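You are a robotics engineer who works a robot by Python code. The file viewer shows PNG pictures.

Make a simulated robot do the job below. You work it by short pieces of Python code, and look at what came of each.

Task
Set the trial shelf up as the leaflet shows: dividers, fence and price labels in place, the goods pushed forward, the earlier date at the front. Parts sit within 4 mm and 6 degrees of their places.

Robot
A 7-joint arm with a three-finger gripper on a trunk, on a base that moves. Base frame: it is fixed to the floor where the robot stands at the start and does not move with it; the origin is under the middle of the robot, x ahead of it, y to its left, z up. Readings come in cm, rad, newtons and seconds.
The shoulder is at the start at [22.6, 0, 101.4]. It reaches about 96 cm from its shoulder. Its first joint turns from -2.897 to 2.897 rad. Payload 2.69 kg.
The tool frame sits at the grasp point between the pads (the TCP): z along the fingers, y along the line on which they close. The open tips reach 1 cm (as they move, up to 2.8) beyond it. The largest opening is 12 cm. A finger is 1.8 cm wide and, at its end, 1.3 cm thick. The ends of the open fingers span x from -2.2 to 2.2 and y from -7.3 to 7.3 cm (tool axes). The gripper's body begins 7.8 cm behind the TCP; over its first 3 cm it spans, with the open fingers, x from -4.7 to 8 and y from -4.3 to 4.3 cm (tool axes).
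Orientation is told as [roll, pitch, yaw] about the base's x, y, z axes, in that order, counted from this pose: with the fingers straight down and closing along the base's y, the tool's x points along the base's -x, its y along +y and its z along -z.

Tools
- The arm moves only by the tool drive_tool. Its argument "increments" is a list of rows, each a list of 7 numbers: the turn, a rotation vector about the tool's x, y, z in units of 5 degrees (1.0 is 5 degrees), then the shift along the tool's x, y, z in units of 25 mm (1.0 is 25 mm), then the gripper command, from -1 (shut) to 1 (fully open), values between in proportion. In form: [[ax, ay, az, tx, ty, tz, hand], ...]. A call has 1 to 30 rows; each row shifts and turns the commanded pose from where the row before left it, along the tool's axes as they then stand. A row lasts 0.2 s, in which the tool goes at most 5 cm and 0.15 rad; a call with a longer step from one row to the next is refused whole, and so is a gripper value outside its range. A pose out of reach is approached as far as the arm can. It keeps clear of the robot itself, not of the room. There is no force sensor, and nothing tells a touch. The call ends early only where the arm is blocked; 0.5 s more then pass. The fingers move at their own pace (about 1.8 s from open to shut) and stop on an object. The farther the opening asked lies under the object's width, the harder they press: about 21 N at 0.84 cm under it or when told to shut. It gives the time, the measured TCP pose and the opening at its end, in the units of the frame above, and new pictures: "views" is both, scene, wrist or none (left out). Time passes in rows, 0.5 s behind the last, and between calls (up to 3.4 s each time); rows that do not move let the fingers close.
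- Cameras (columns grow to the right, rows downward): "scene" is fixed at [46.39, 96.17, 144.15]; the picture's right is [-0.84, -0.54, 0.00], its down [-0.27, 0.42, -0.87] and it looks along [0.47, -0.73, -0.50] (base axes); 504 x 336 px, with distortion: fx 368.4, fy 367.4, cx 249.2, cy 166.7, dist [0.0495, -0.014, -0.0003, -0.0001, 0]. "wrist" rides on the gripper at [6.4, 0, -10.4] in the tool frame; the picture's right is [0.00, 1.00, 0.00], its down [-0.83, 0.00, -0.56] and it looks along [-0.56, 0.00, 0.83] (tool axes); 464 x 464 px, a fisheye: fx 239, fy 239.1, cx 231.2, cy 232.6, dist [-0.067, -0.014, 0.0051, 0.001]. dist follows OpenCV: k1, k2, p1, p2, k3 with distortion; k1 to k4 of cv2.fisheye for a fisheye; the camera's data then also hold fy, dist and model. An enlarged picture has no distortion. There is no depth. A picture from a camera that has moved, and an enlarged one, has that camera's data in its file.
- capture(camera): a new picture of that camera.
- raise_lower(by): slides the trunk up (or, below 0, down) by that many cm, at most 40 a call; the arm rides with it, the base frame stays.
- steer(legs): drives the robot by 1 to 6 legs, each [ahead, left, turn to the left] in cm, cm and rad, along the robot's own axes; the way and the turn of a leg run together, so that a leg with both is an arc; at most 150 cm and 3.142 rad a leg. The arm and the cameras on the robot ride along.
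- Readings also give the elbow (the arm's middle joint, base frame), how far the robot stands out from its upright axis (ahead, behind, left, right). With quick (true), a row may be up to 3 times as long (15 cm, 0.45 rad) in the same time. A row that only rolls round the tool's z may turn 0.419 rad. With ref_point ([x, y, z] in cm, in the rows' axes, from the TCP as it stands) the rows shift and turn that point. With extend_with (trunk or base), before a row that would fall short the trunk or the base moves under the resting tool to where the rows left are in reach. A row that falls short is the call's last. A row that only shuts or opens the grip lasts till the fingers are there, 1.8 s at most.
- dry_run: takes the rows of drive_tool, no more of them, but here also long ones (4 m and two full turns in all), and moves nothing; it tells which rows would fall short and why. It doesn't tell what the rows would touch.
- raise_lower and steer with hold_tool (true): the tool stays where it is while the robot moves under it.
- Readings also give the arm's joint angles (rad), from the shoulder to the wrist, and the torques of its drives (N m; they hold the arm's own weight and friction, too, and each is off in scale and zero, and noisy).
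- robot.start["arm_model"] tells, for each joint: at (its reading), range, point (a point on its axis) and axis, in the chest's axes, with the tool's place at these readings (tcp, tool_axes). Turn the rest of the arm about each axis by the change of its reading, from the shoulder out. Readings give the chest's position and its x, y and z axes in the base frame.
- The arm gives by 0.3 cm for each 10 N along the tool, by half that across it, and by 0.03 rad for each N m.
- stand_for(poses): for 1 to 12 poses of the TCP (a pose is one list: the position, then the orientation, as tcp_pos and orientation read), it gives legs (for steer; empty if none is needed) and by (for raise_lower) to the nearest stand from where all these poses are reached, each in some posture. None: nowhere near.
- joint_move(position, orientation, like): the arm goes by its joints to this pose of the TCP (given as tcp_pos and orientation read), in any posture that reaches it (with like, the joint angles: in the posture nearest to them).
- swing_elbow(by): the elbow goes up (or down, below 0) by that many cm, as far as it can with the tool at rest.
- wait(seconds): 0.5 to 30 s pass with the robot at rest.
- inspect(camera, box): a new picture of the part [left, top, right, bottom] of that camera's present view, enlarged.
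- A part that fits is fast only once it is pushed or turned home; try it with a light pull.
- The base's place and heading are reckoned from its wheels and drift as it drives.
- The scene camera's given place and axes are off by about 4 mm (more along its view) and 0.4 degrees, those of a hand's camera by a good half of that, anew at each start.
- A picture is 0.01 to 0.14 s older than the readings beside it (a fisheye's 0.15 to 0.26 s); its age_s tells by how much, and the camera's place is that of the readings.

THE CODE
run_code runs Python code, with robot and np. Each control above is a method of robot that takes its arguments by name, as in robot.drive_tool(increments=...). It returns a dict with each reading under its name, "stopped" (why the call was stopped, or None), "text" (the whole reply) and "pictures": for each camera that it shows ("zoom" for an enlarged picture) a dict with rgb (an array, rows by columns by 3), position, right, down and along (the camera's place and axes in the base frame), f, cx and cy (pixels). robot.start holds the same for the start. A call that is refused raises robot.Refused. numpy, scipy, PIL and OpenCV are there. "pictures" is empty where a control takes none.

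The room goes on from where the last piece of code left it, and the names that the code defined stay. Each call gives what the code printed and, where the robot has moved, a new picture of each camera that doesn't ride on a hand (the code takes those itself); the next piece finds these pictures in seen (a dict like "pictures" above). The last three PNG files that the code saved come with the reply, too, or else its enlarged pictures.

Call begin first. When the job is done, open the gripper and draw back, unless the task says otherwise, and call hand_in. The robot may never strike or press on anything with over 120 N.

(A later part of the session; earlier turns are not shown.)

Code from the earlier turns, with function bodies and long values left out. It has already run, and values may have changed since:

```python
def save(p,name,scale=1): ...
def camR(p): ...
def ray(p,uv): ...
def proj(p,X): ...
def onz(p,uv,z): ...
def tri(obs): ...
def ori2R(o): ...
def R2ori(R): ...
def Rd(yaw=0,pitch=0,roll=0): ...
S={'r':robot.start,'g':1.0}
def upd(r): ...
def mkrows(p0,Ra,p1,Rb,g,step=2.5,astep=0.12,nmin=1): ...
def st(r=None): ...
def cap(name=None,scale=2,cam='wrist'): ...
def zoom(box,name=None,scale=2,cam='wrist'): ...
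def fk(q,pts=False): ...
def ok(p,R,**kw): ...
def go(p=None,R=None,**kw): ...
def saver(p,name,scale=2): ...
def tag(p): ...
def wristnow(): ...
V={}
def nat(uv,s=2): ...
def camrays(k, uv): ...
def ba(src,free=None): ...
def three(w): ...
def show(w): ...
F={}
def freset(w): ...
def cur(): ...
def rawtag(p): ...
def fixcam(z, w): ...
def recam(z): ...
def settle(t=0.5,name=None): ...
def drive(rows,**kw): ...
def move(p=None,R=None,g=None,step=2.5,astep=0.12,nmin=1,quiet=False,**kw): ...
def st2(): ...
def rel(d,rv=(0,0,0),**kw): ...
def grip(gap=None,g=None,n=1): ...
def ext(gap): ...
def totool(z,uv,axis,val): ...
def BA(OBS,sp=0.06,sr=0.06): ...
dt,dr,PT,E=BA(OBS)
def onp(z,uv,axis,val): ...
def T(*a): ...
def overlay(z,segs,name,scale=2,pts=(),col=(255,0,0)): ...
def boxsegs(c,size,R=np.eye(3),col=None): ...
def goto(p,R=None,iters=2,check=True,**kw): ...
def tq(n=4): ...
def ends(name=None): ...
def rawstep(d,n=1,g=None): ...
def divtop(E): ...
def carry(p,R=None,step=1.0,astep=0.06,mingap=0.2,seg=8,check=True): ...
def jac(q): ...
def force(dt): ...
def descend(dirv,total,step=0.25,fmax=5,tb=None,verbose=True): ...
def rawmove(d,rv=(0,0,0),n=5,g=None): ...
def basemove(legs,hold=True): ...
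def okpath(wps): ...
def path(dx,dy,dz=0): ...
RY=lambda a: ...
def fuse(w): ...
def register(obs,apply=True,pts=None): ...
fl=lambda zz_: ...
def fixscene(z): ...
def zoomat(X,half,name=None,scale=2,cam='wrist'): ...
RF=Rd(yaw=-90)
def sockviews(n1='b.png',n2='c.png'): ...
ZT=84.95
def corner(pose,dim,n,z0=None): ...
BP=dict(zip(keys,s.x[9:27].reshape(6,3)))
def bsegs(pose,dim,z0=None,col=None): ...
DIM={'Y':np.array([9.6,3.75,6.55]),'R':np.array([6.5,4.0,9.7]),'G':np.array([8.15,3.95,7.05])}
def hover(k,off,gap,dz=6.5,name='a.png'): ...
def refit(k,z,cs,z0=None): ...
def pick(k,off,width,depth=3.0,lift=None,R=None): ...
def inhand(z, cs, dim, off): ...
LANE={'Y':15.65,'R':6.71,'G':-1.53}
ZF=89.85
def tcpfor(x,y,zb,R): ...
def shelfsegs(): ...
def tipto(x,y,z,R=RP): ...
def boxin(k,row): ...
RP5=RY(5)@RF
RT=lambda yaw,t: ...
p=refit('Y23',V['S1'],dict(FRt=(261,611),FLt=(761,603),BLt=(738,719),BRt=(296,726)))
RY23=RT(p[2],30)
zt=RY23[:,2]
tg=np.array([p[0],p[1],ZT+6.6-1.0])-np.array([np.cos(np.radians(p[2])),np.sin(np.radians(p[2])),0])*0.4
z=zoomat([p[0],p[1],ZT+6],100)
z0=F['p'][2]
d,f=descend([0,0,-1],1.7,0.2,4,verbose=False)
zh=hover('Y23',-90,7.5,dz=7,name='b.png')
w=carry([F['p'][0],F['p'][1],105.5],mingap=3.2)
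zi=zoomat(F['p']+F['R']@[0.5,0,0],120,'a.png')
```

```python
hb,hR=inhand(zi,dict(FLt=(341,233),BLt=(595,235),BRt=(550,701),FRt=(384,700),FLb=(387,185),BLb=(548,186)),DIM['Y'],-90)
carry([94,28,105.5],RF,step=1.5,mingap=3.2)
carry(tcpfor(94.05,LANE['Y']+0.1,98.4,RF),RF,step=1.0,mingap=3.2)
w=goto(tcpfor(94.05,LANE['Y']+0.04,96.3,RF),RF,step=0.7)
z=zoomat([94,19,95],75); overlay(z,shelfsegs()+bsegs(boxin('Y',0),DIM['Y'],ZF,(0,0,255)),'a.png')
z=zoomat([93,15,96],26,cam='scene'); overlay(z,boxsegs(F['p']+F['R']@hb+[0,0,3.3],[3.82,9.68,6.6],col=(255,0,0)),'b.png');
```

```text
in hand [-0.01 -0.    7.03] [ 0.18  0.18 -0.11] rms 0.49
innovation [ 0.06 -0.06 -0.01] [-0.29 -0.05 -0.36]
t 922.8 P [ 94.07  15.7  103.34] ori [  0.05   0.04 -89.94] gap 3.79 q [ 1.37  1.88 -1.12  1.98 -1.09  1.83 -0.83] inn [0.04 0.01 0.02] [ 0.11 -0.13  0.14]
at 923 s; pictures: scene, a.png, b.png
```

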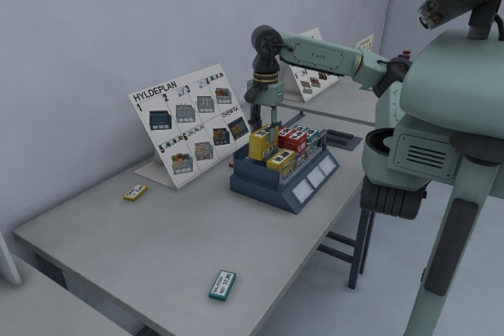

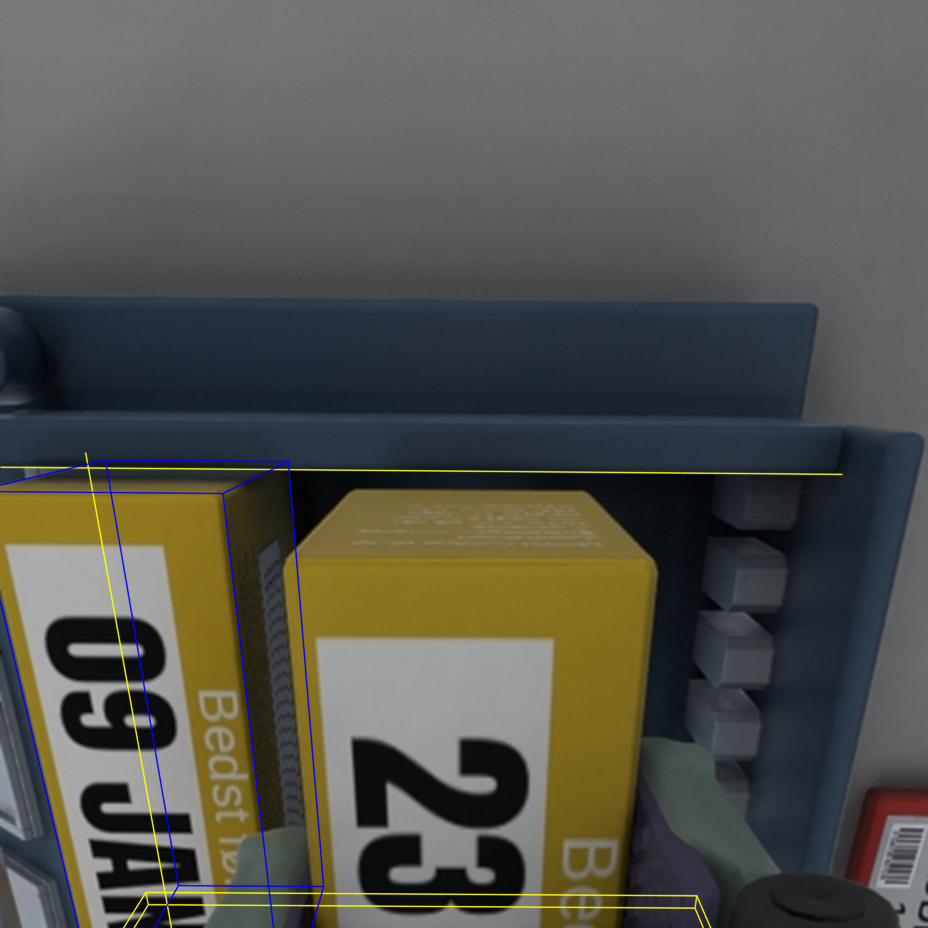

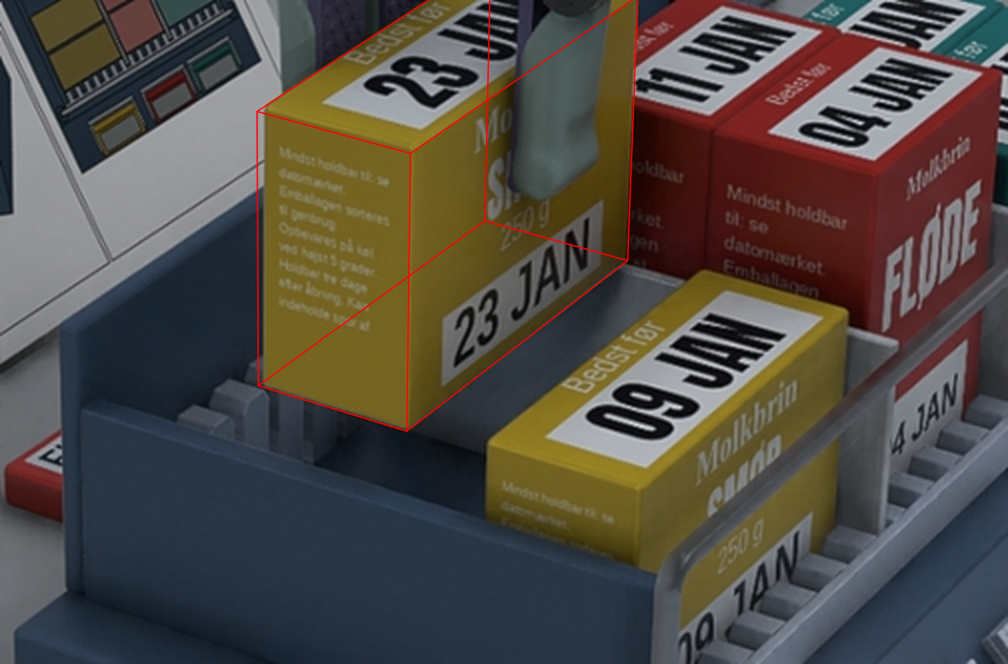

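```python
d,f=descend([0,0,-1],6.9,0.3,4,verbose=False); print(d,f,S['r']['tcp_pos'])
w=settle(name='a.png'); print(F['p']+F['R']@hb)
zoomat([93,15,95],22,'b.png',cam='scene');
```

```text
6.599999999999998 [-0.63  0.17  5.41 -0.01 -0.28 -0.03] [93.81, 15.94, 96.85]
[94.11 15.73 89.86]
at 947 s; pictures: scene, a.png, b.png
```

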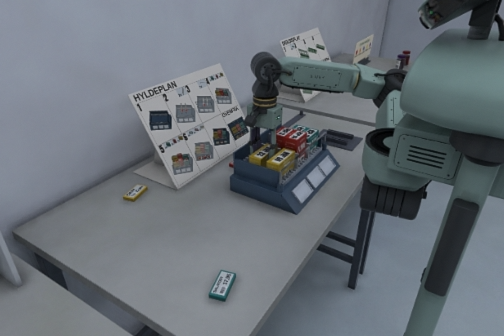

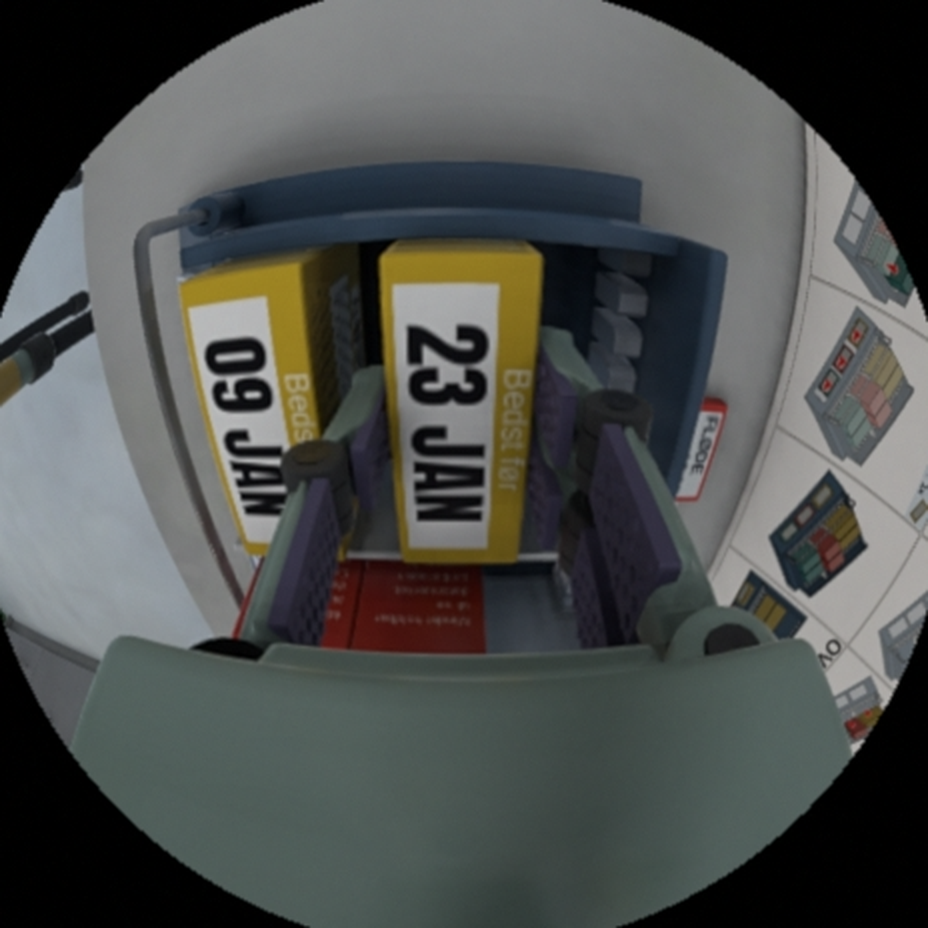

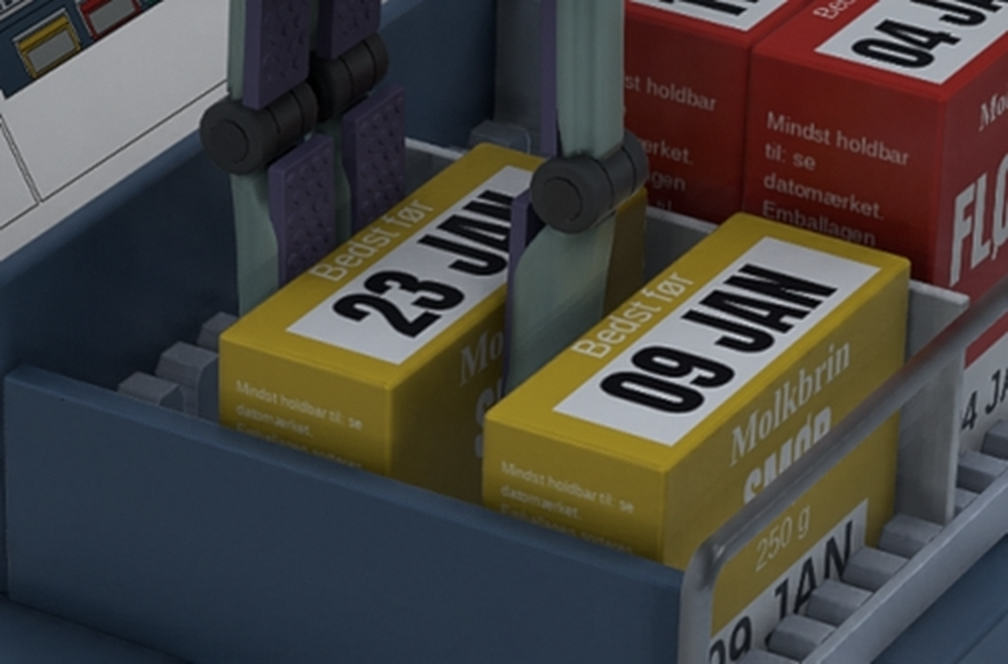

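```python
rawstep([0,0,0.15],1); w=grip(4.35); w=rel([0,0,5],step=0.7)
grip(g=-1)
w=goto(tipto(97.95,LANE['Y'],97.8,RP5),RP5,iters=2)
d,f=descend([0,0,-1],4.3,0.5,3.5,verbose=False); print(d,f); assert d>4.2
d,f=descend([-1,0,0],0.9,0.2,3.5,verbose=False); print(d,f)
d,f=descend([-0.1,0,-1],3.05,0.4,3.5,verbose=False); print(d,f)
w=settle(); tip=F['p']+F['R']@[0,0,2.56]; print('tip',tip)
d,f=descend([-1,0,0],tip[0]-95.25,0.15,3.5,verbose=False); print(d,f)
w=settle(); print('tip',F['p']+F['R']@[0,0,2.56])
z=zoomat([92,15,95],24,cam='scene'); overlay(z,bsegs(boxin('Y',0),DIM['Y'],ZF,(255,0,0))+bsegs(boxin('Y',1),DIM['Y'],ZF,(255,0,0)),'a.png');
```

```text
t 951.2 P [ 93.96  15.73 101.9 ] ori [  0.14   0.04 -89.76] gap 4.35 q [ 1.37  1.86 -1.14  2.01 -1.12  1.81 -0.83] inn [-0.15 -0.04 -0.12] [ 0.04 -0.02  0.05]
t 955.9 P [ 98.18  15.65 100.32] ori [ -4.9    0.06 -89.94] gap 0.02 q [ 1.24  1.86 -1.26  1.84 -1.15  1.84 -0.88] inn [ 0.03 -0.   -0.08] [ 0.17 -0.29  0.17]
4.3 [ 0.64 -0.07 -0.38  0.02  0.13  0.  ]
0.9 [ 1.2   0.32  0.81 -0.09  0.24  0.01]
3.05 [ 0.52  0.16  0.13 -0.1   0.18 -0.01]
tip [96.74 15.63 90.4 ]
1.4860336661879643 [ 2.21  0.17  0.78  0.12 -0.14 -0.01]
tip [95.32 15.66 90.51]
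at 994 s; pictures: scene, a.png
```

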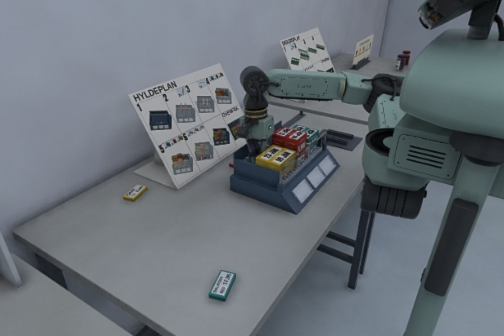

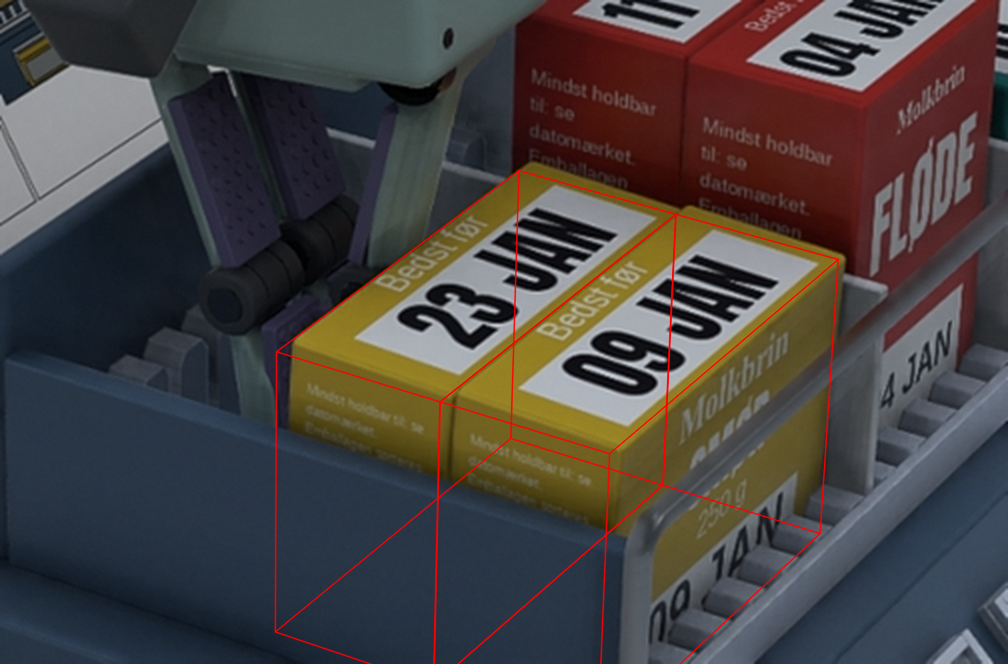

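```python
rawstep([0.9,0,0],6); settle(); w=rel([0.3,0,14],step=1.5)
w=go([94,7,109],Rd(),g=1); w=rel([0,0,-0.5])
def allsegs(): return sum([bsegs(boxin(k,r),DIM[k],ZF,(0,0,255)) for k in 'GRY' for r in (0,1)],[])
z=zoomat([89,7.4,97],95); overlay(z,allsegs(),'a.png')
go([90,40,106],Rd(),quiet=True)
w=go([85,53,96],Rd()); w=rel([0,0,-0.5]); V['T']=w
V['T1']=zoomat([80.5,54,86],55,'b.png')
V['T2']=zoomat([80.5,54,86],14,'c.png',cam='scene')
```

```text
t 998.8 P [ 96.77  15.6  107.04] ori [ -4.74   0.18 -89.8 ] gap 0.02 q [ 1.24  1.94 -1.15  1.77 -1.04  1.94 -0.89] inn [ 0.1  -0.07  0.01] [ 0.07 -0.11 -0.01]
t 1002.4 P [ 93.89   7.18 109.04] ori [-0.06  0.06 -0.04] gap 11.95 q [ 1.45  1.9  -1.06  1.76 -1.11  1.97 -2.65] inn [-0.11  0.19  0.04] [-0.06  0.06 -0.04]
t 1003.4 P [ 93.91   7.17 108.57] ori [-0.07  0.08 -0.06] gap 11.95 q [ 1.45  1.9  -1.07  1.77 -1.12  1.97 -2.65] inn [ 0.02 -0.02  0.06] [-0.02  0.05 -0.04]
t 1009.5 P [84.89 52.9  95.96] ori [ 0.1   0.05 -0.16] gap 11.95 q [ 0.4   1.89 -1.29  2.13 -1.15  1.63 -1.36] inn [-0.13 -0.12 -0.05] [ 0.11  0.06 -0.17]
t 1010.5 P [84.86 52.87 95.44] ori [ 0.07  0.02 -0.16] gap 11.95 q [ 0.4   1.89 -1.29  2.13 -1.16  1.62 -1.36] inn [-0.05 -0.05 -0.02] [-0.07 -0.05 -0.01]
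at 1011 s; pictures: scene, a.png, b.png, c.png
```

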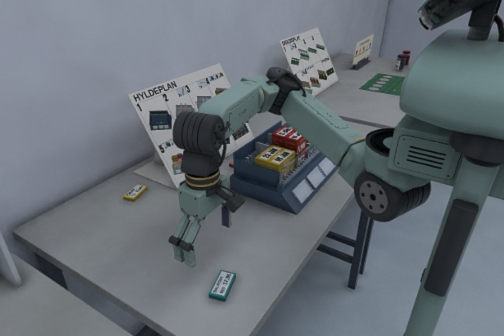

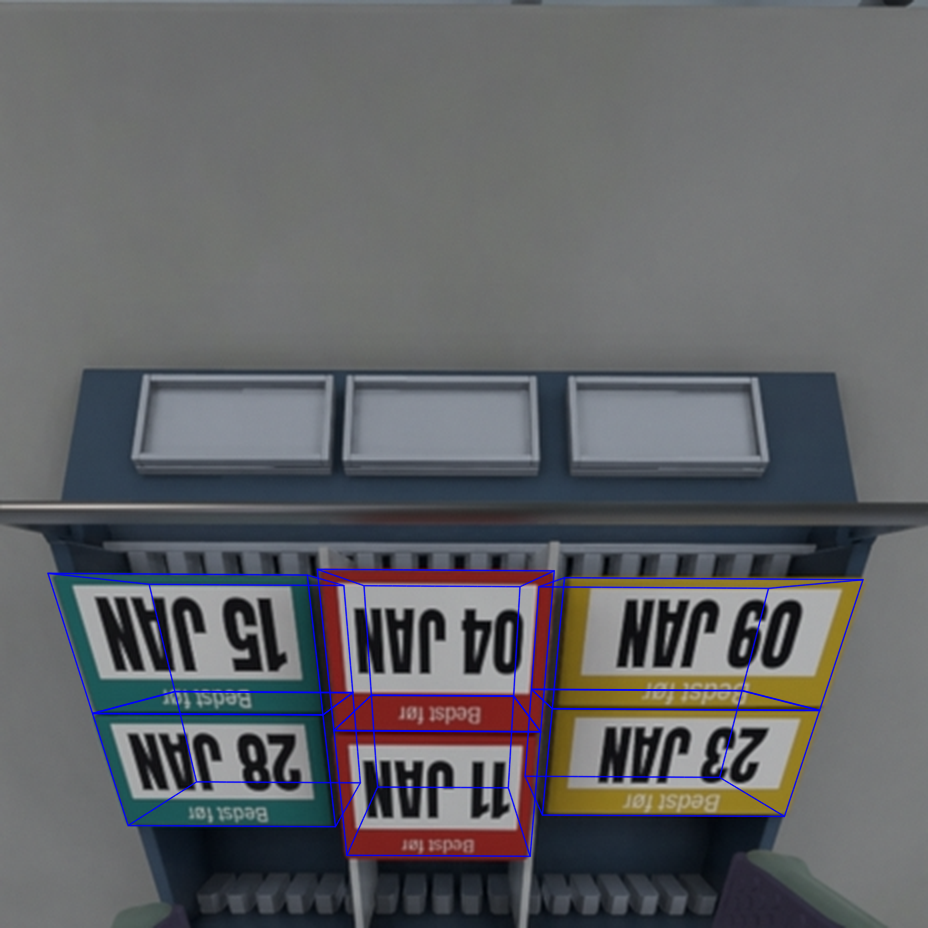

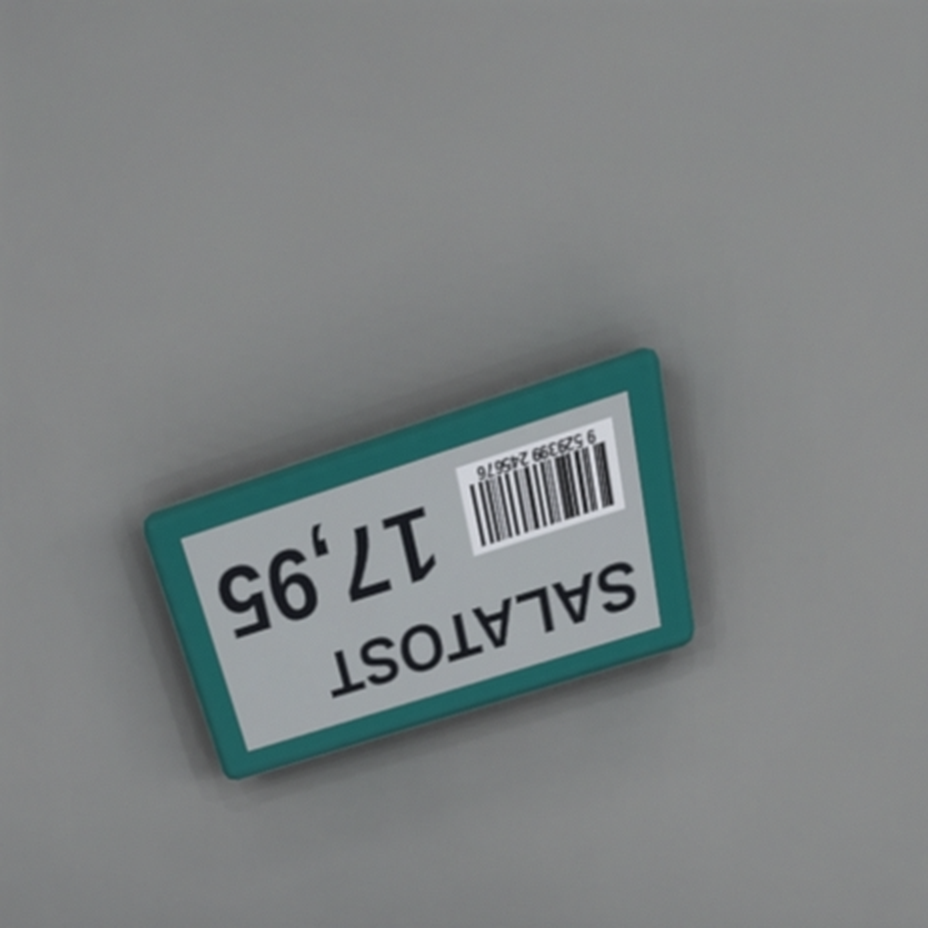

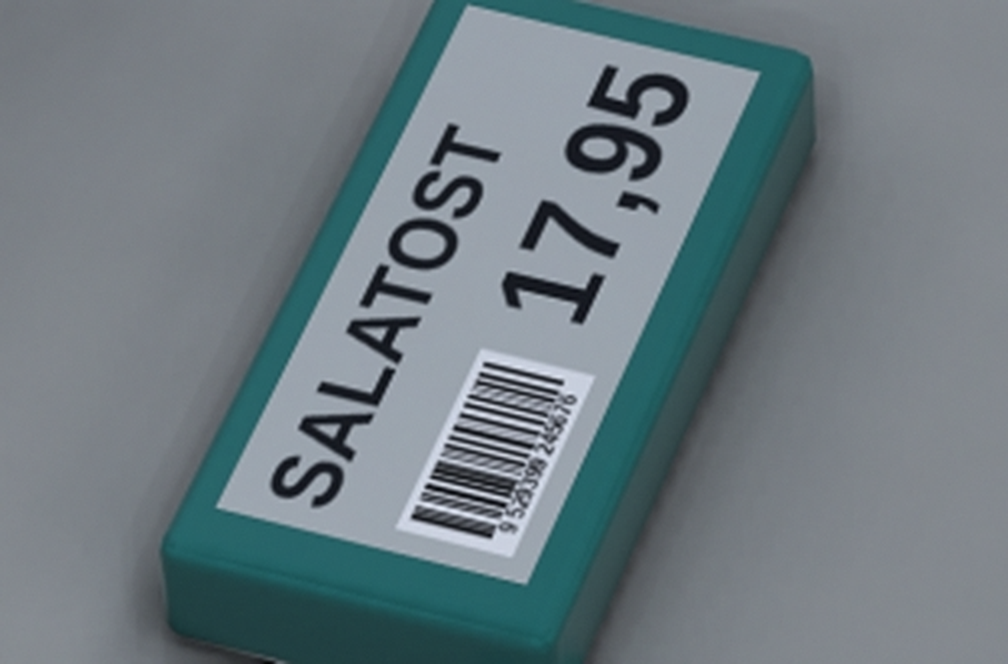

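```python
w=go([84,50,93],Rd(yaw=-75,pitch=-0)); w=rel([0,0,-0.5]); V['U']=w
V['U1']=zoomat([80.5,54,86],70,'a.png')
# holder: rim plane
c0=np.mean([PT[k+n] for k in 'YRG' for n in ('bl','br','tl','tr')],0)
up=np.mean([PT[k+'t'+s]-PT[k+'b'+s] for k in 'YRG' for s in 'lr'],0); print(c0,up,np.linalg.norm(up),np.degrees(np.arctan2(up[2],up[0])))
sl=np.mean([PT['TL']-PT['FL'],PT['TR']-PT['FR']],0); print(np.degrees(np.arctan2(sl[2],sl[0])))
UP=np.array([1,0,1])/2**.5; NN=np.array([-1,0,1])/2**.5
def onpl(z,uv,p0,n):
    d=ray(z,nat(uv)); return z['position']+d*((p0-z['position'])@n)/(d@n)
def hc(X): return np.array([(X-c0)@UP,X[1],(X-c0)@NN])
for nm,uv in dict(obr=(149,101),obl=(684,103),otr=(162,443),otl=(676,446),ibr=(171,124),ibl=(664,127),itr=(182,423),itl=(657,425)).items(): print(nm,hc(onpl(V['H5'],uv,c0,NN)))
for dd in [0.3,0.4,0.5]: print(dd,hc(onpl(V['H5'],(420,145),c0-NN*dd,NN)))
print('slope plane',hc(PT['FL']),hc(PT['TL']),hc(PT['FR']),hc(PT['TR']))
print({k:np.mean([PT[k+n] for n in ('bl','br','tl','tr')],0) for k in 'YRG'})
```

```text
t 1013.6 P [84.18 49.82 92.97] ori [  0.21  -0.06 -74.69] gap 11.95 q [ 0.51  1.93 -1.35  2.25 -1.16  1.52 -0.08] inn [ 0.19 -0.2  -0.03] [-0.   -0.23  0.32]
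t 1014.7 P [84.17 49.86 92.48] ori [  0.2   -0.07 -74.64] gap 11.95 q [ 0.5   1.92 -1.36  2.25 -1.17  1.51 -0.08] inn [-0.01  0.09  0.01] [-0.02  0.02  0.09]
[80.97  6.91 87.75] [3.05 0.03 2.91] 4.216894798248975 43.6285827399683
44.70707812742944
obr [-2.15  2.83  0.  ]
obl [-2.16 10.49  0.  ]
otr [ 2.13  2.83 -0.  ]
otl [ 2.13 10.52  0.  ]
ibr [-1.87  3.13  0.  ]
ibl [-1.87 10.21 -0.  ]
itr [1.87 3.14 0.  ]
itl [ 1.86 10.23  0.  ]
0.3 [-1.91  6.69 -0.3 ]
0.4 [-2.    6.68 -0.4 ]
0.5 [-2.09  6.67 -0.5 ]
slope plane [-3.48 23.22 -0.58] [ 3.43 23.24 -0.57] [-3.42 -8.39 -0.59] [ 3.43 -8.46 -0.67]
{'Y': array([80.96, 15.65, 87.75]), 'R': array([80.97,  6.67, 87.75]), 'G': array([80.98, -1.58, 87.76])}
at 1015 s; pictures: scene, a.png
```

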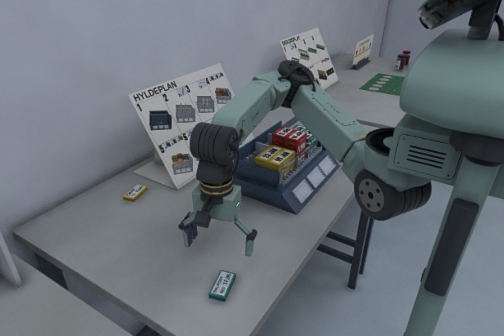

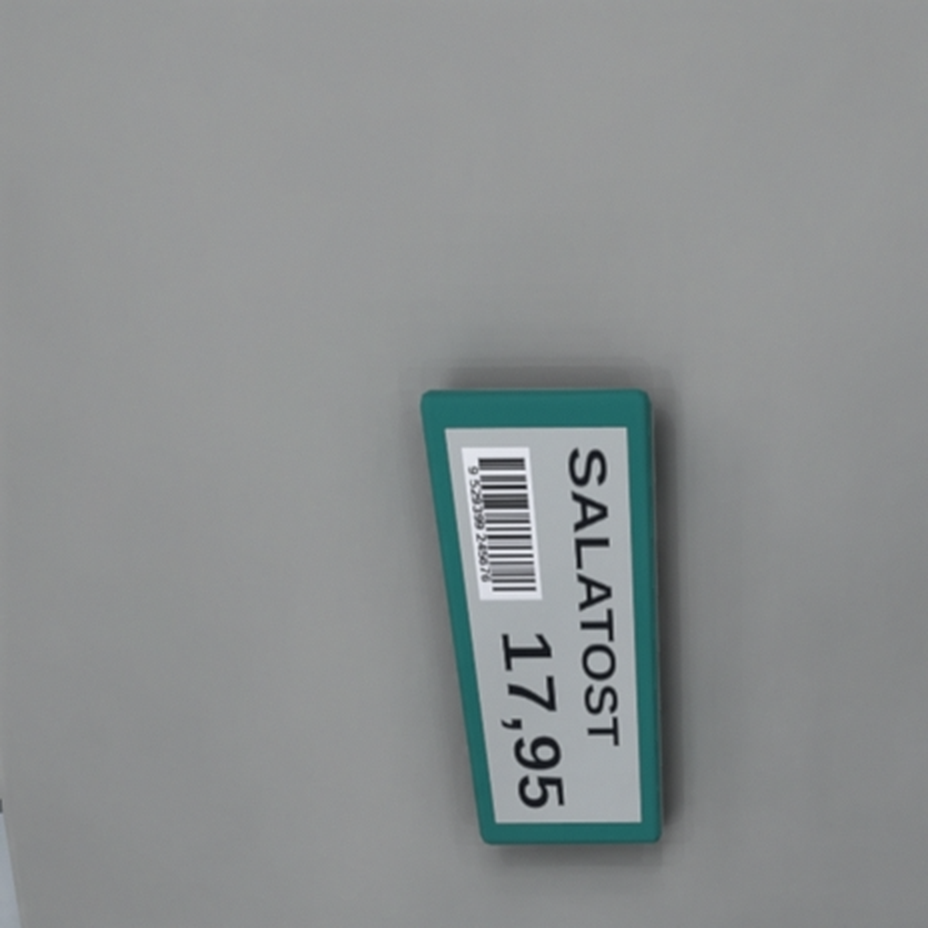

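```python
A=dict(FR=(181,539),FL=(627,391),BL=(661,626),BR=(247,751)); B=dict(FL=(445,429),BL=(626,428),BR=(642,822),FR=(495,823))
Pd={n:T((V['T1'],A[n]),(V['U1'],B[n])) for n in A}; print(Pd)
for zz_ in [86.0,86.15]:
    P={n:onp(V['U1'],B[n],2,zz_) for n in B}; print(zz_,'display',np.linalg.norm(P['FL']-P['FR']),np.linalg.norm(P['FL']-P['BL']),np.mean(list(P.values()),0))
    O=[onp(V['U1'],u,2,zz_-0.1) for u in [(419,390),(649,389),(659,844),(481,844)]]; print('outer',np.linalg.norm(O[0]-O[3]),np.linalg.norm(O[0]-O[1]),np.linalg.norm(O[2]-O[3]),np.mean(O,0))
    P={n:onp(V['T1'],A[n],2,zz_) for n in A}; print(zz_,'display',np.linalg.norm(P['FL']-P['FR']),np.linalg.norm(P['FL']-P['BL']),np.mean(list(P.values()),0))
```

```text
{'FR': (array([80.17, 50.49, 86.11]), array([0.04, 0.04])), 'FL': (array([78.51, 56.25, 85.98]), array([0.03, 0.03])), 'BL': (array([81.21, 57.02, 85.99]), array([0.04, 0.04])), 'BR': (array([82.9 , 51.22, 85.94]), array([0.04, 0.04]))}
86.0 display 6.026169848354696 2.8062861346417454 [80.72 53.71 86.  ]
outer 6.941014431708841 3.5166296854682333 3.5222851157955444 [80.71 53.72 85.9 ]
86.0 display 6.0051314641943705 2.8051120969191117 [80.67 53.77 86.  ]
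86.15 display 5.972947936980885 2.781501583972598 [80.73 53.73 86.15]
outer 6.880071621333099 3.4857533203213507 3.4913590953970663 [80.73 53.74 86.05]
86.15 display 5.960005744047145 2.78403300744008 [80.65 53.76 86.15]
at 1015 s; pictures: none, as the robot has not moved
```

```python
LT=1.05; LDIM=np.array([6.9,3.5,LT]); DDIM=np.array([6.0,2.8,LT])
def labelfit(z,cs,z0=None):
    P={n:onp(z,uv,2,(ZT if z0 is None else z0)+LT) for n,uv in cs.items()}
    c=np.mean(list(P.values()),0); wv=(P['FL']+P['BL']-P['FR']-P['BR'])/2; dv=(P['BL']+P['BR']-P['FL']-P['FR'])/2
    psi=(np.degrees(np.arctan2(wv[1],wv[0]))-90+180)%360-180
    print('label',c,round(psi,2),np.linalg.norm(wv).round(2),np.linalg.norm(dv).round(2)); return np.array([c[0],c[1],psi])
LP={'G':labelfit(V['U1'],B)}
print([onp(V['I1'],u,2,86) for u in [(811,209),(759,446),(855,450),(922,213)]])
go([86,48,108],RF,quiet=True); go([100,12,109],RF,g=5.5/6-1,quiet=True)
w=goto(np.array([106.6,7.5,101]),RF,iters=1); save(w,'a.png',2)
zl=zoomat([106.5,7.5,86],50,'b.png')
```

```text
label [80.72 53.71 86.  ] 16.09 6.02 2.83
[array([106.44,  11.44,  86.  ]), array([106.35,   5.41,  86.  ]), array([109.12,   5.33,  86.  ]), array([109.29,  11.38,  86.  ])]
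t 1024.1 P [106.66   7.56 100.98] ori [ -0.08   0.14 -89.9 ] gap 5.53 q [ 1.15  1.85 -1.33  1.49 -1.3   1.83 -1.18] inn [ 0.12  0.14 -0.03] [0.28 0.17 0.2 ]
at 1024 s; pictures: scene, a.png, b.png
```

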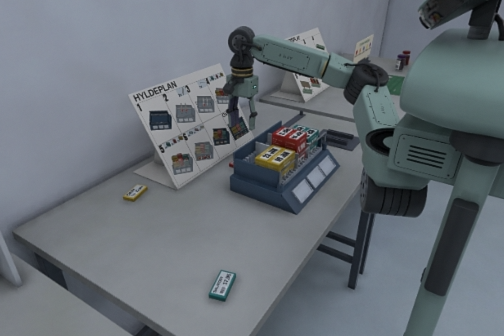

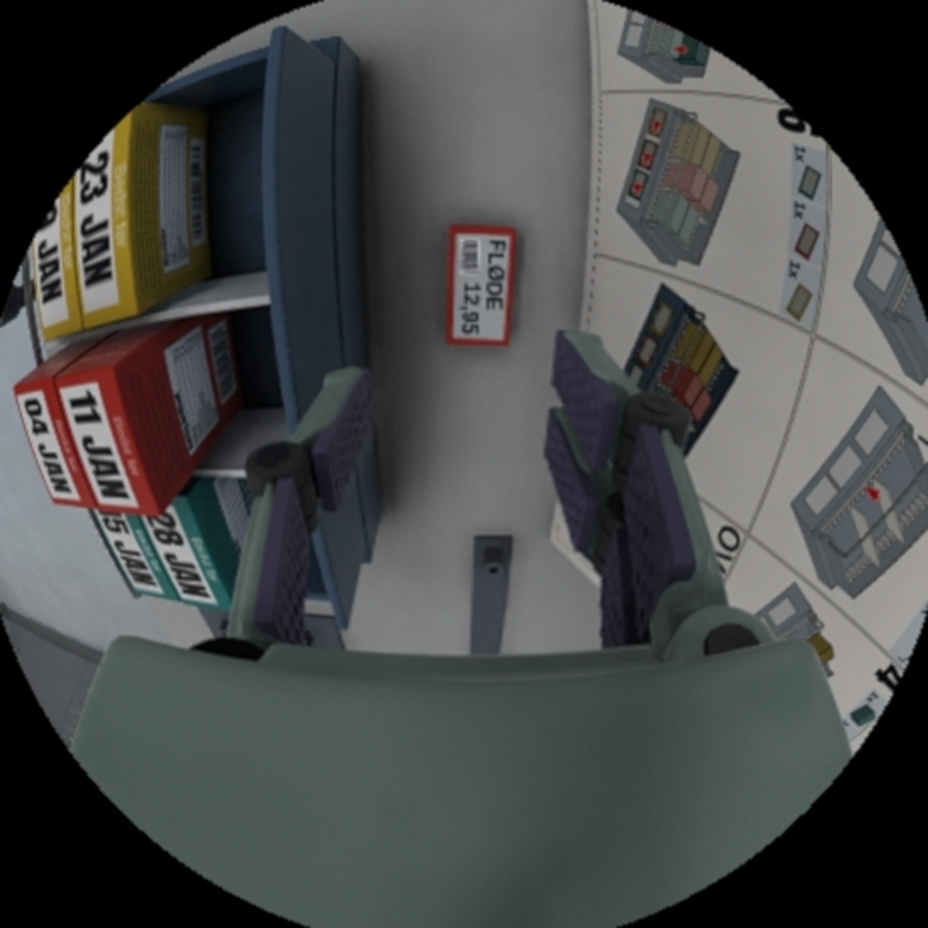

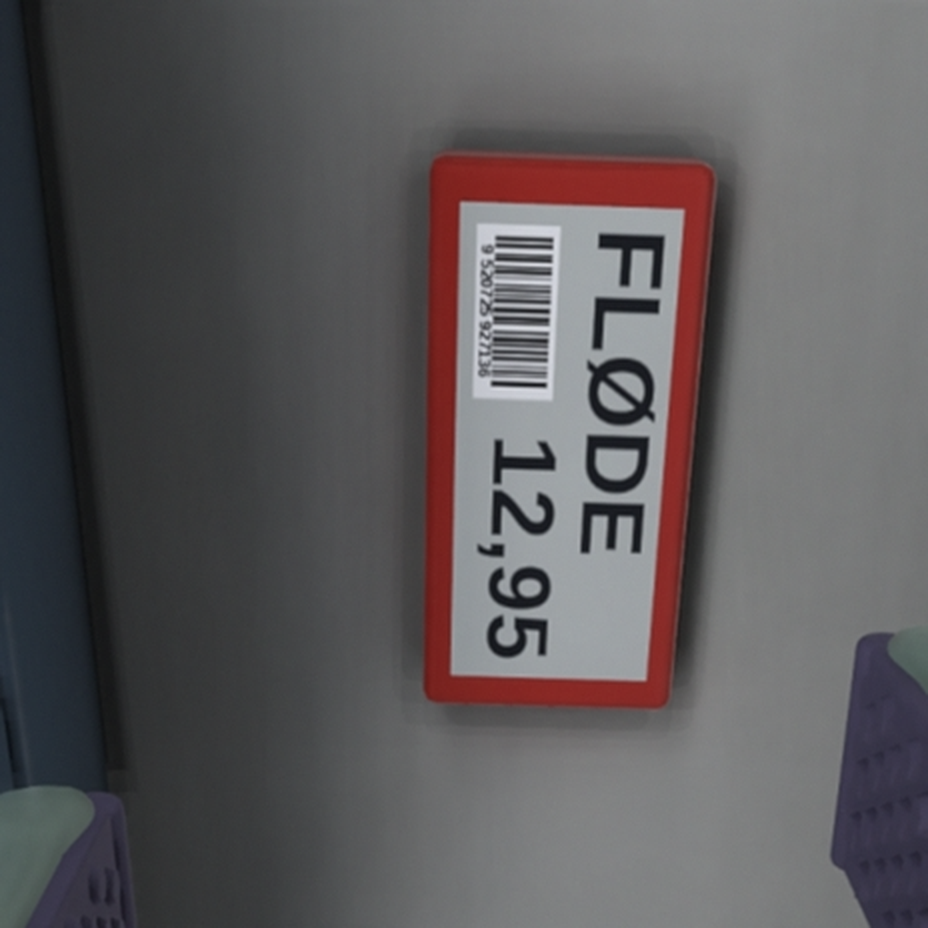

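```python
LP['R']=labelfit(zl,dict(FL=(460,202),BL=(685,210),BR=(646,682),FR=(450,675)))
def picklabel(k,tiph=0.2):
    p=LP[k]; R=Rd(yaw=p[2]-90); zt=ZT+0.02+tiph+2.8
    goto(np.array([p[0],p[1],zt+4]),R,iters=1,g=5/6-1,step=1.5); print('elbow',S['r']['elbow'])
    goto(np.array([p[0],p[1],zt]),R,iters=2,step=0.8); print('elbow',S['r']['elbow'])
    grip(3.9); grip(2.6); w=grip(2.6,n=2); print('gap',w['gap']); S['grz']=F['p'][2]-ZT
    w=carry(F['p']+[0,0,1.5],step=0.4,mingap=3.1); st2(); return w
w=picklabel('R'); save(w,'a.png',2)
```

```text
label [107.72   8.36  86.  ] -1.32 6.04 2.83
t 1027.4 P [107.74   8.35  92.02] ori [  0.06  -0.07 -91.29] gap 5.04 q [ 1.15  1.74 -1.44  1.58 -1.4   1.7  -1.11] inn [ 0.05 -0.02  0.1 ] [-0.16 -0.13  0.07]
elbow [73.38, -3.37, 110.44]
innovation [ 0.   -0.08  0.09] [-0.17 -0.08 -0.46]
t 1031.2 P [107.73   8.27  88.06] ori [  0.09  -0.17 -91.78] gap 5.04 q [ 1.16  1.69 -1.49  1.61 -1.45  1.65 -1.09] inn [ 0.   -0.08  0.09] [-0.17 -0.08 -0.46]
elbow [73.56, -3.98, 108.4]
innovation [-0.04  0.04 -0.  ] [0.42 0.27 0.02]
gap 3.6
t 1036.6 P [107.73   8.29  89.47] ori [ -0.18   0.24 -91.78] gap 3.6 q [ 1.16  1.71 -1.47  1.59 -1.43  1.67 -1.1 ] inn [ 0.07 -0.03 -0.15] [-0.01 -0.03 -0.02]
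at 1037 s; pictures: scene, a.png
```

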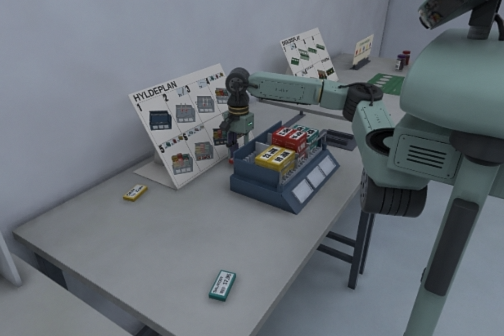

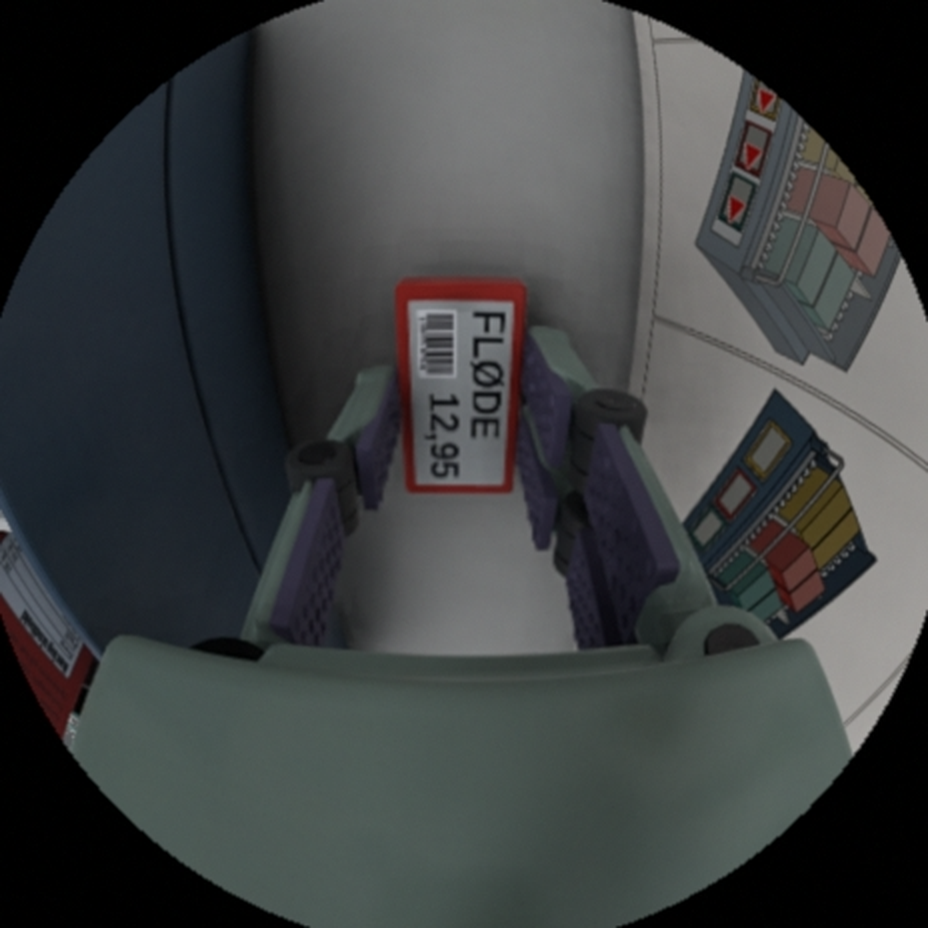

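```python
def putlabel(k,x,y):
    carry([x,y,ZT+S['grz']+1.0],RF,step=1.3,mingap=3.1)
    d,f=descend([0,0,-1],1.5,0.2,3.5,verbose=False); print(d,f,F['p'])
    rawstep([0,0,0.12],1); grip(5); rel([0,0,6],step=1.5); LP[k]=np.array([x,y,0.])
carry([107.7,8.3,94],RF,mingap=3.1); carry([106.5,35,94],RF,step=1.3,mingap=3.1); carry([95,36,91],RF,step=1.3,mingap=3.1)
putlabel('R',86,35)
go([110,42,98],RF,quiet=True)
print(ok([121.5,40,96],Rd(yaw=-95)))
w=goto(np.array([121.5,40,96]),Rd(yaw=-95),iters=1); save(w,'a.png',2); print(S['r']['elbow'])
zl=zoomat([122.3,39.8,86],55,'b.png')
```

```text
1.0 [ 0.14  0.96  3.93 -0.28  0.05 -0.04] [86.08 34.99 88.04]
t 1062.8 P [86.   35.   94.08] ori [ -0.23  -0.05 -90.01] gap 5.02 q [ 1.02  1.86 -1.22  2.38 -1.11  1.59 -0.16] inn [ 0.01 -0.06 -0.03] [-0.02 -0.02  0.03]
every row is in reach
innovation [ 0.06 -0.12 -0.01] [ 0.01 -0.28  0.5 ]
t 1068.7 P [121.5   40.03  96.  ] ori [ -0.08  -0.19 -94.97] gap 5.02 q [ 0.26  1.83 -1.58  0.91 -1.36  1.74 -0.83] inn [-0.01  0.06  0.  ] [-0.33  0.19  0.05]
[90.78, 21.77, 113.13]
at 1069 s; pictures: scene, a.png, b.png
```

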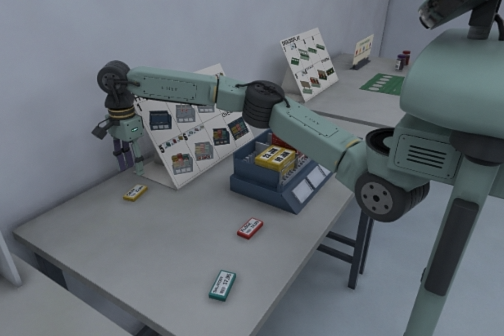

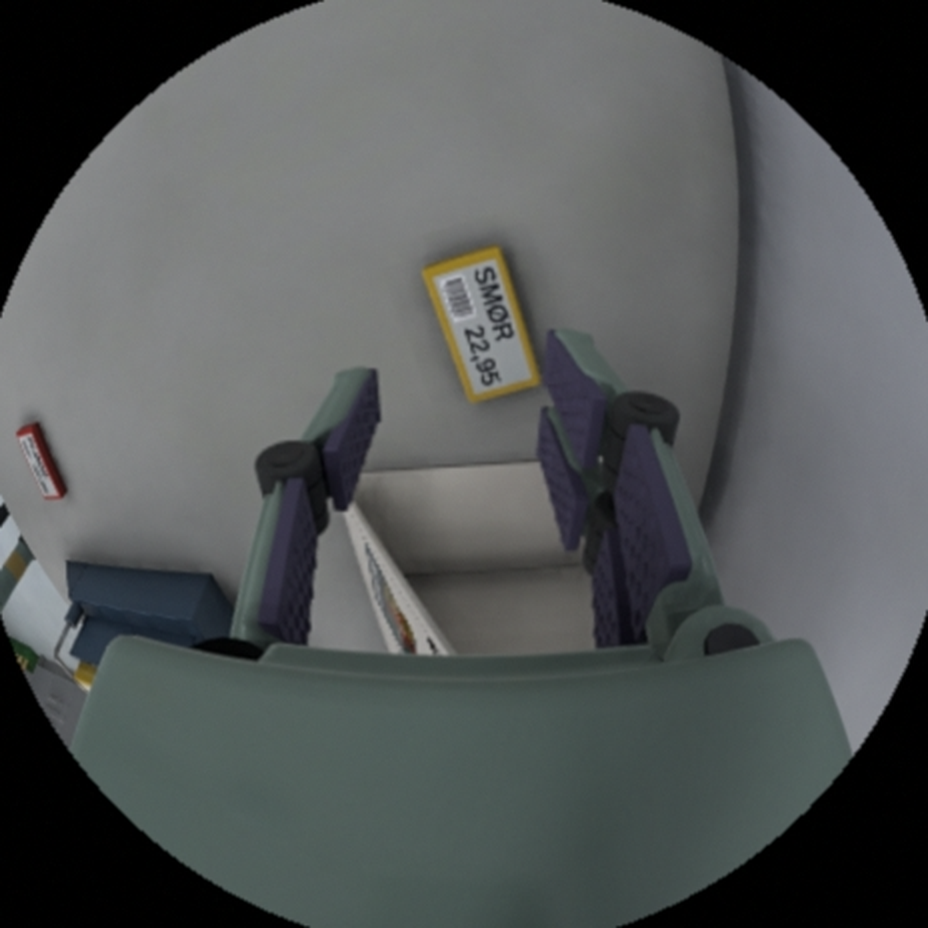

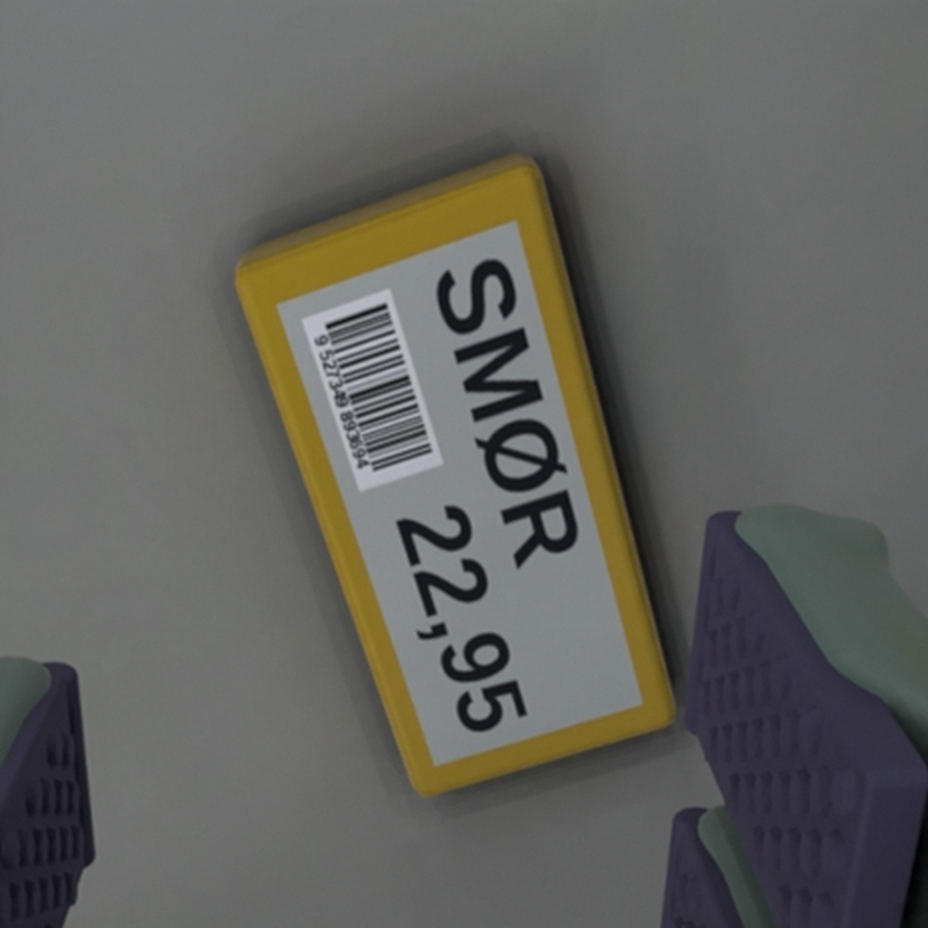

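```python
LP['Y']=labelfit(zl,dict(FL=(276,304),BL=(516,220),BR=(643,703),FR=(436,767)))
w=picklabel('Y'); save(w,'a.png',2)
carry(F['p']+[0,0,3],mingap=3.1); carry([105,46,92],RF,step=1.3,mingap=3.1)
putlabel('Y',92,45)
```

```text
label [122.56  39.81  86.  ] 13.65 6.04 2.81
innovation [-0.26  0.09  0.04] [ 0.25  0.04 -0.45]
innovation [ 0.03  0.04 -0.01] [-0.49  0.22  0.16]
t 1071.6 P [122.59  39.85  91.96] ori [ -0.33  -0.42 -76.19] gap 5.02 q [ 0.25  1.77 -1.59  0.89 -1.41  1.69 -1.18] inn [ 0.03  0.04 -0.01] [-0.49  0.22  0.16]
elbow [91.79, 22.27, 110.61]
t 1075.3 P [122.6   39.83  87.95] ori [  0.01   0.08 -76.31] gap 5.02 q [ 0.28  1.72 -1.61  0.94 -1.42  1.62 -1.16] inn [ 0.1   0.05 -0.07] [0.23 0.02 0.12]
elbow [91.96, 20.99, 109.1]
gap 3.6
t 1080.8 P [122.6   39.88  89.46] ori [  0.03   0.02 -76.39] gap 3.6 q [ 0.27  1.74 -1.6   0.92 -1.42  1.65 -1.16] inn [0.02 0.13 0.05] [-0.15 -0.08 -0.2 ]
1.2 [-0.24  0.45  4.78 -0.2   0.06 -0.01] [92.02 45.05 87.73]
t 1102.0 P [92.01 45.01 93.81] ori [ -0.13  -0.1  -90.02] gap 5.04 q [ 0.65  1.89 -1.36  2.11 -1.19  1.58 -0.09] inn [ 0.08 -0.15 -0.1 ] [-0.01  0.03  0.  ]
at 1102 s; pictures: scene, a.png
```

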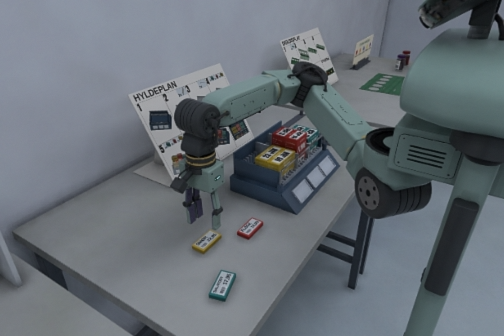

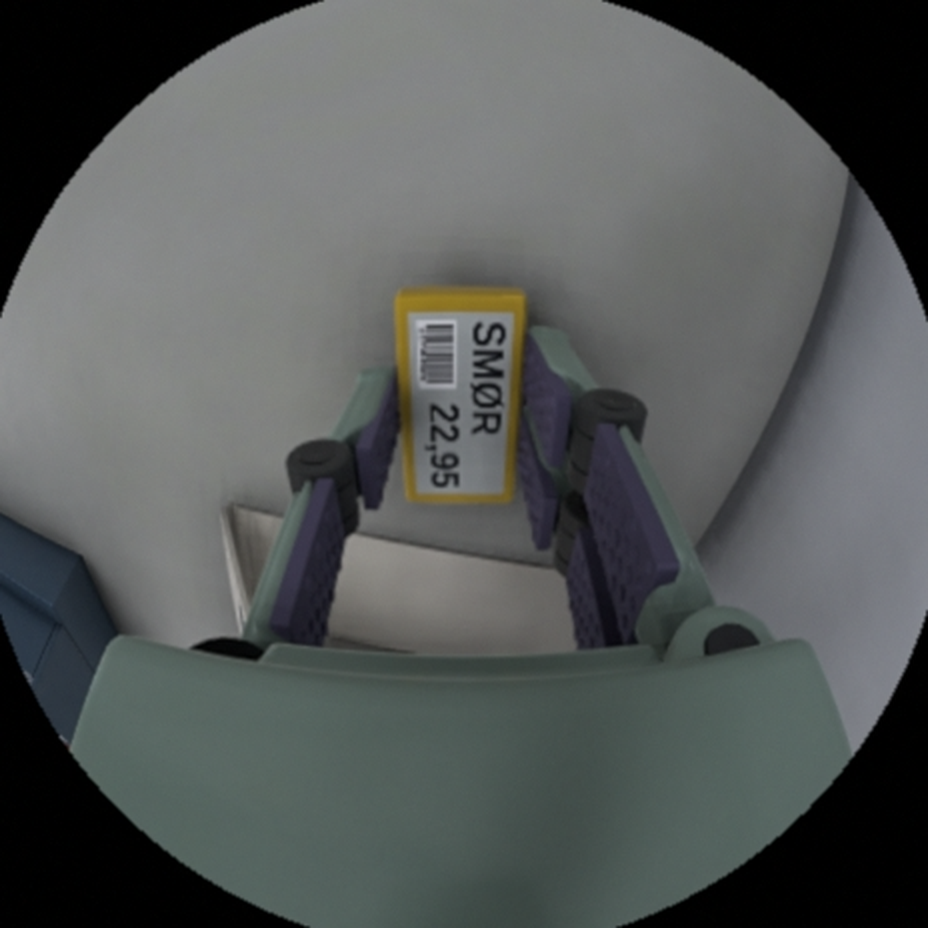

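```python
print(PT); print(LP); print(cur())
```

```text
{'Abf': array([ 80.  , -23.34,  85.61]), 'Atf': array([ 79.99, -23.53,  91.39]), 'Atr': array([ 94.58, -23.51,  91.3 ]), 'Bbf': array([ 80.02, -29.31,  85.61]), 'Bbr': array([ 94.6 , -29.37,  85.41]), 'Btf': array([ 80.  , -29.53,  91.4 ]), 'Btr': array([ 94.58, -29.53,  91.31]), 'FL': array([78.93, 23.22, 84.88]), 'FR': array([78.97, -8.39, 84.91]), 'Gbl': array([79.45,  2.25, 86.31]), 'Gbr': array([79.47, -5.43, 86.23]), 'Gtl': array([82.51,  2.27, 89.22]), 'Gtr': array([82.49, -5.41, 89.27]), 'LL': array([85.36, 21.27, 91.18]), 'LR': array([85.45, -6.47, 91.11]), 'Rbl': array([79.44, 10.48, 86.29]), 'Rbr': array([79.45,  2.84, 86.32]), 'Rtl': array([82.5 , 10.52, 89.12]), 'Rtr': array([82.51,  2.82, 89.24]), 'SL': array([84.81, 22.3 , 92.02]), 'SR': array([84.84, -7.43, 92.08]), 'TL': array([83.8 , 23.24, 89.78]), 'TR': array([83.88, -8.46, 89.7 ]), 'WLo': array([85.43, 21.29, 94.83]), 'WRo': array([85.51, -6.46, 94.82]), 'Ybl': array([79.43, 19.45, 86.34]), 'Ybr': array([79.43, 11.81, 86.29]), 'Ytl': array([82.47, 19.52, 89.22]), 'Ytr': array([82.5 , 11.83, 89.16]), 'BLo': array([100.82,  21.3 ,  96.68])}
{'G': array([80.72, 53.71, 16.09]), 'R': array([86., 35.,  0.]), 'Y': array([92., 45.,  0.])}
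(array([92.01, 45.01, 93.81]), array([[ 0.,  1., -0.],
       [ 1., -0., -0.],
       [-0., -0., -1.]]))
at 1102 s; pictures: none, as the robot has not moved
```

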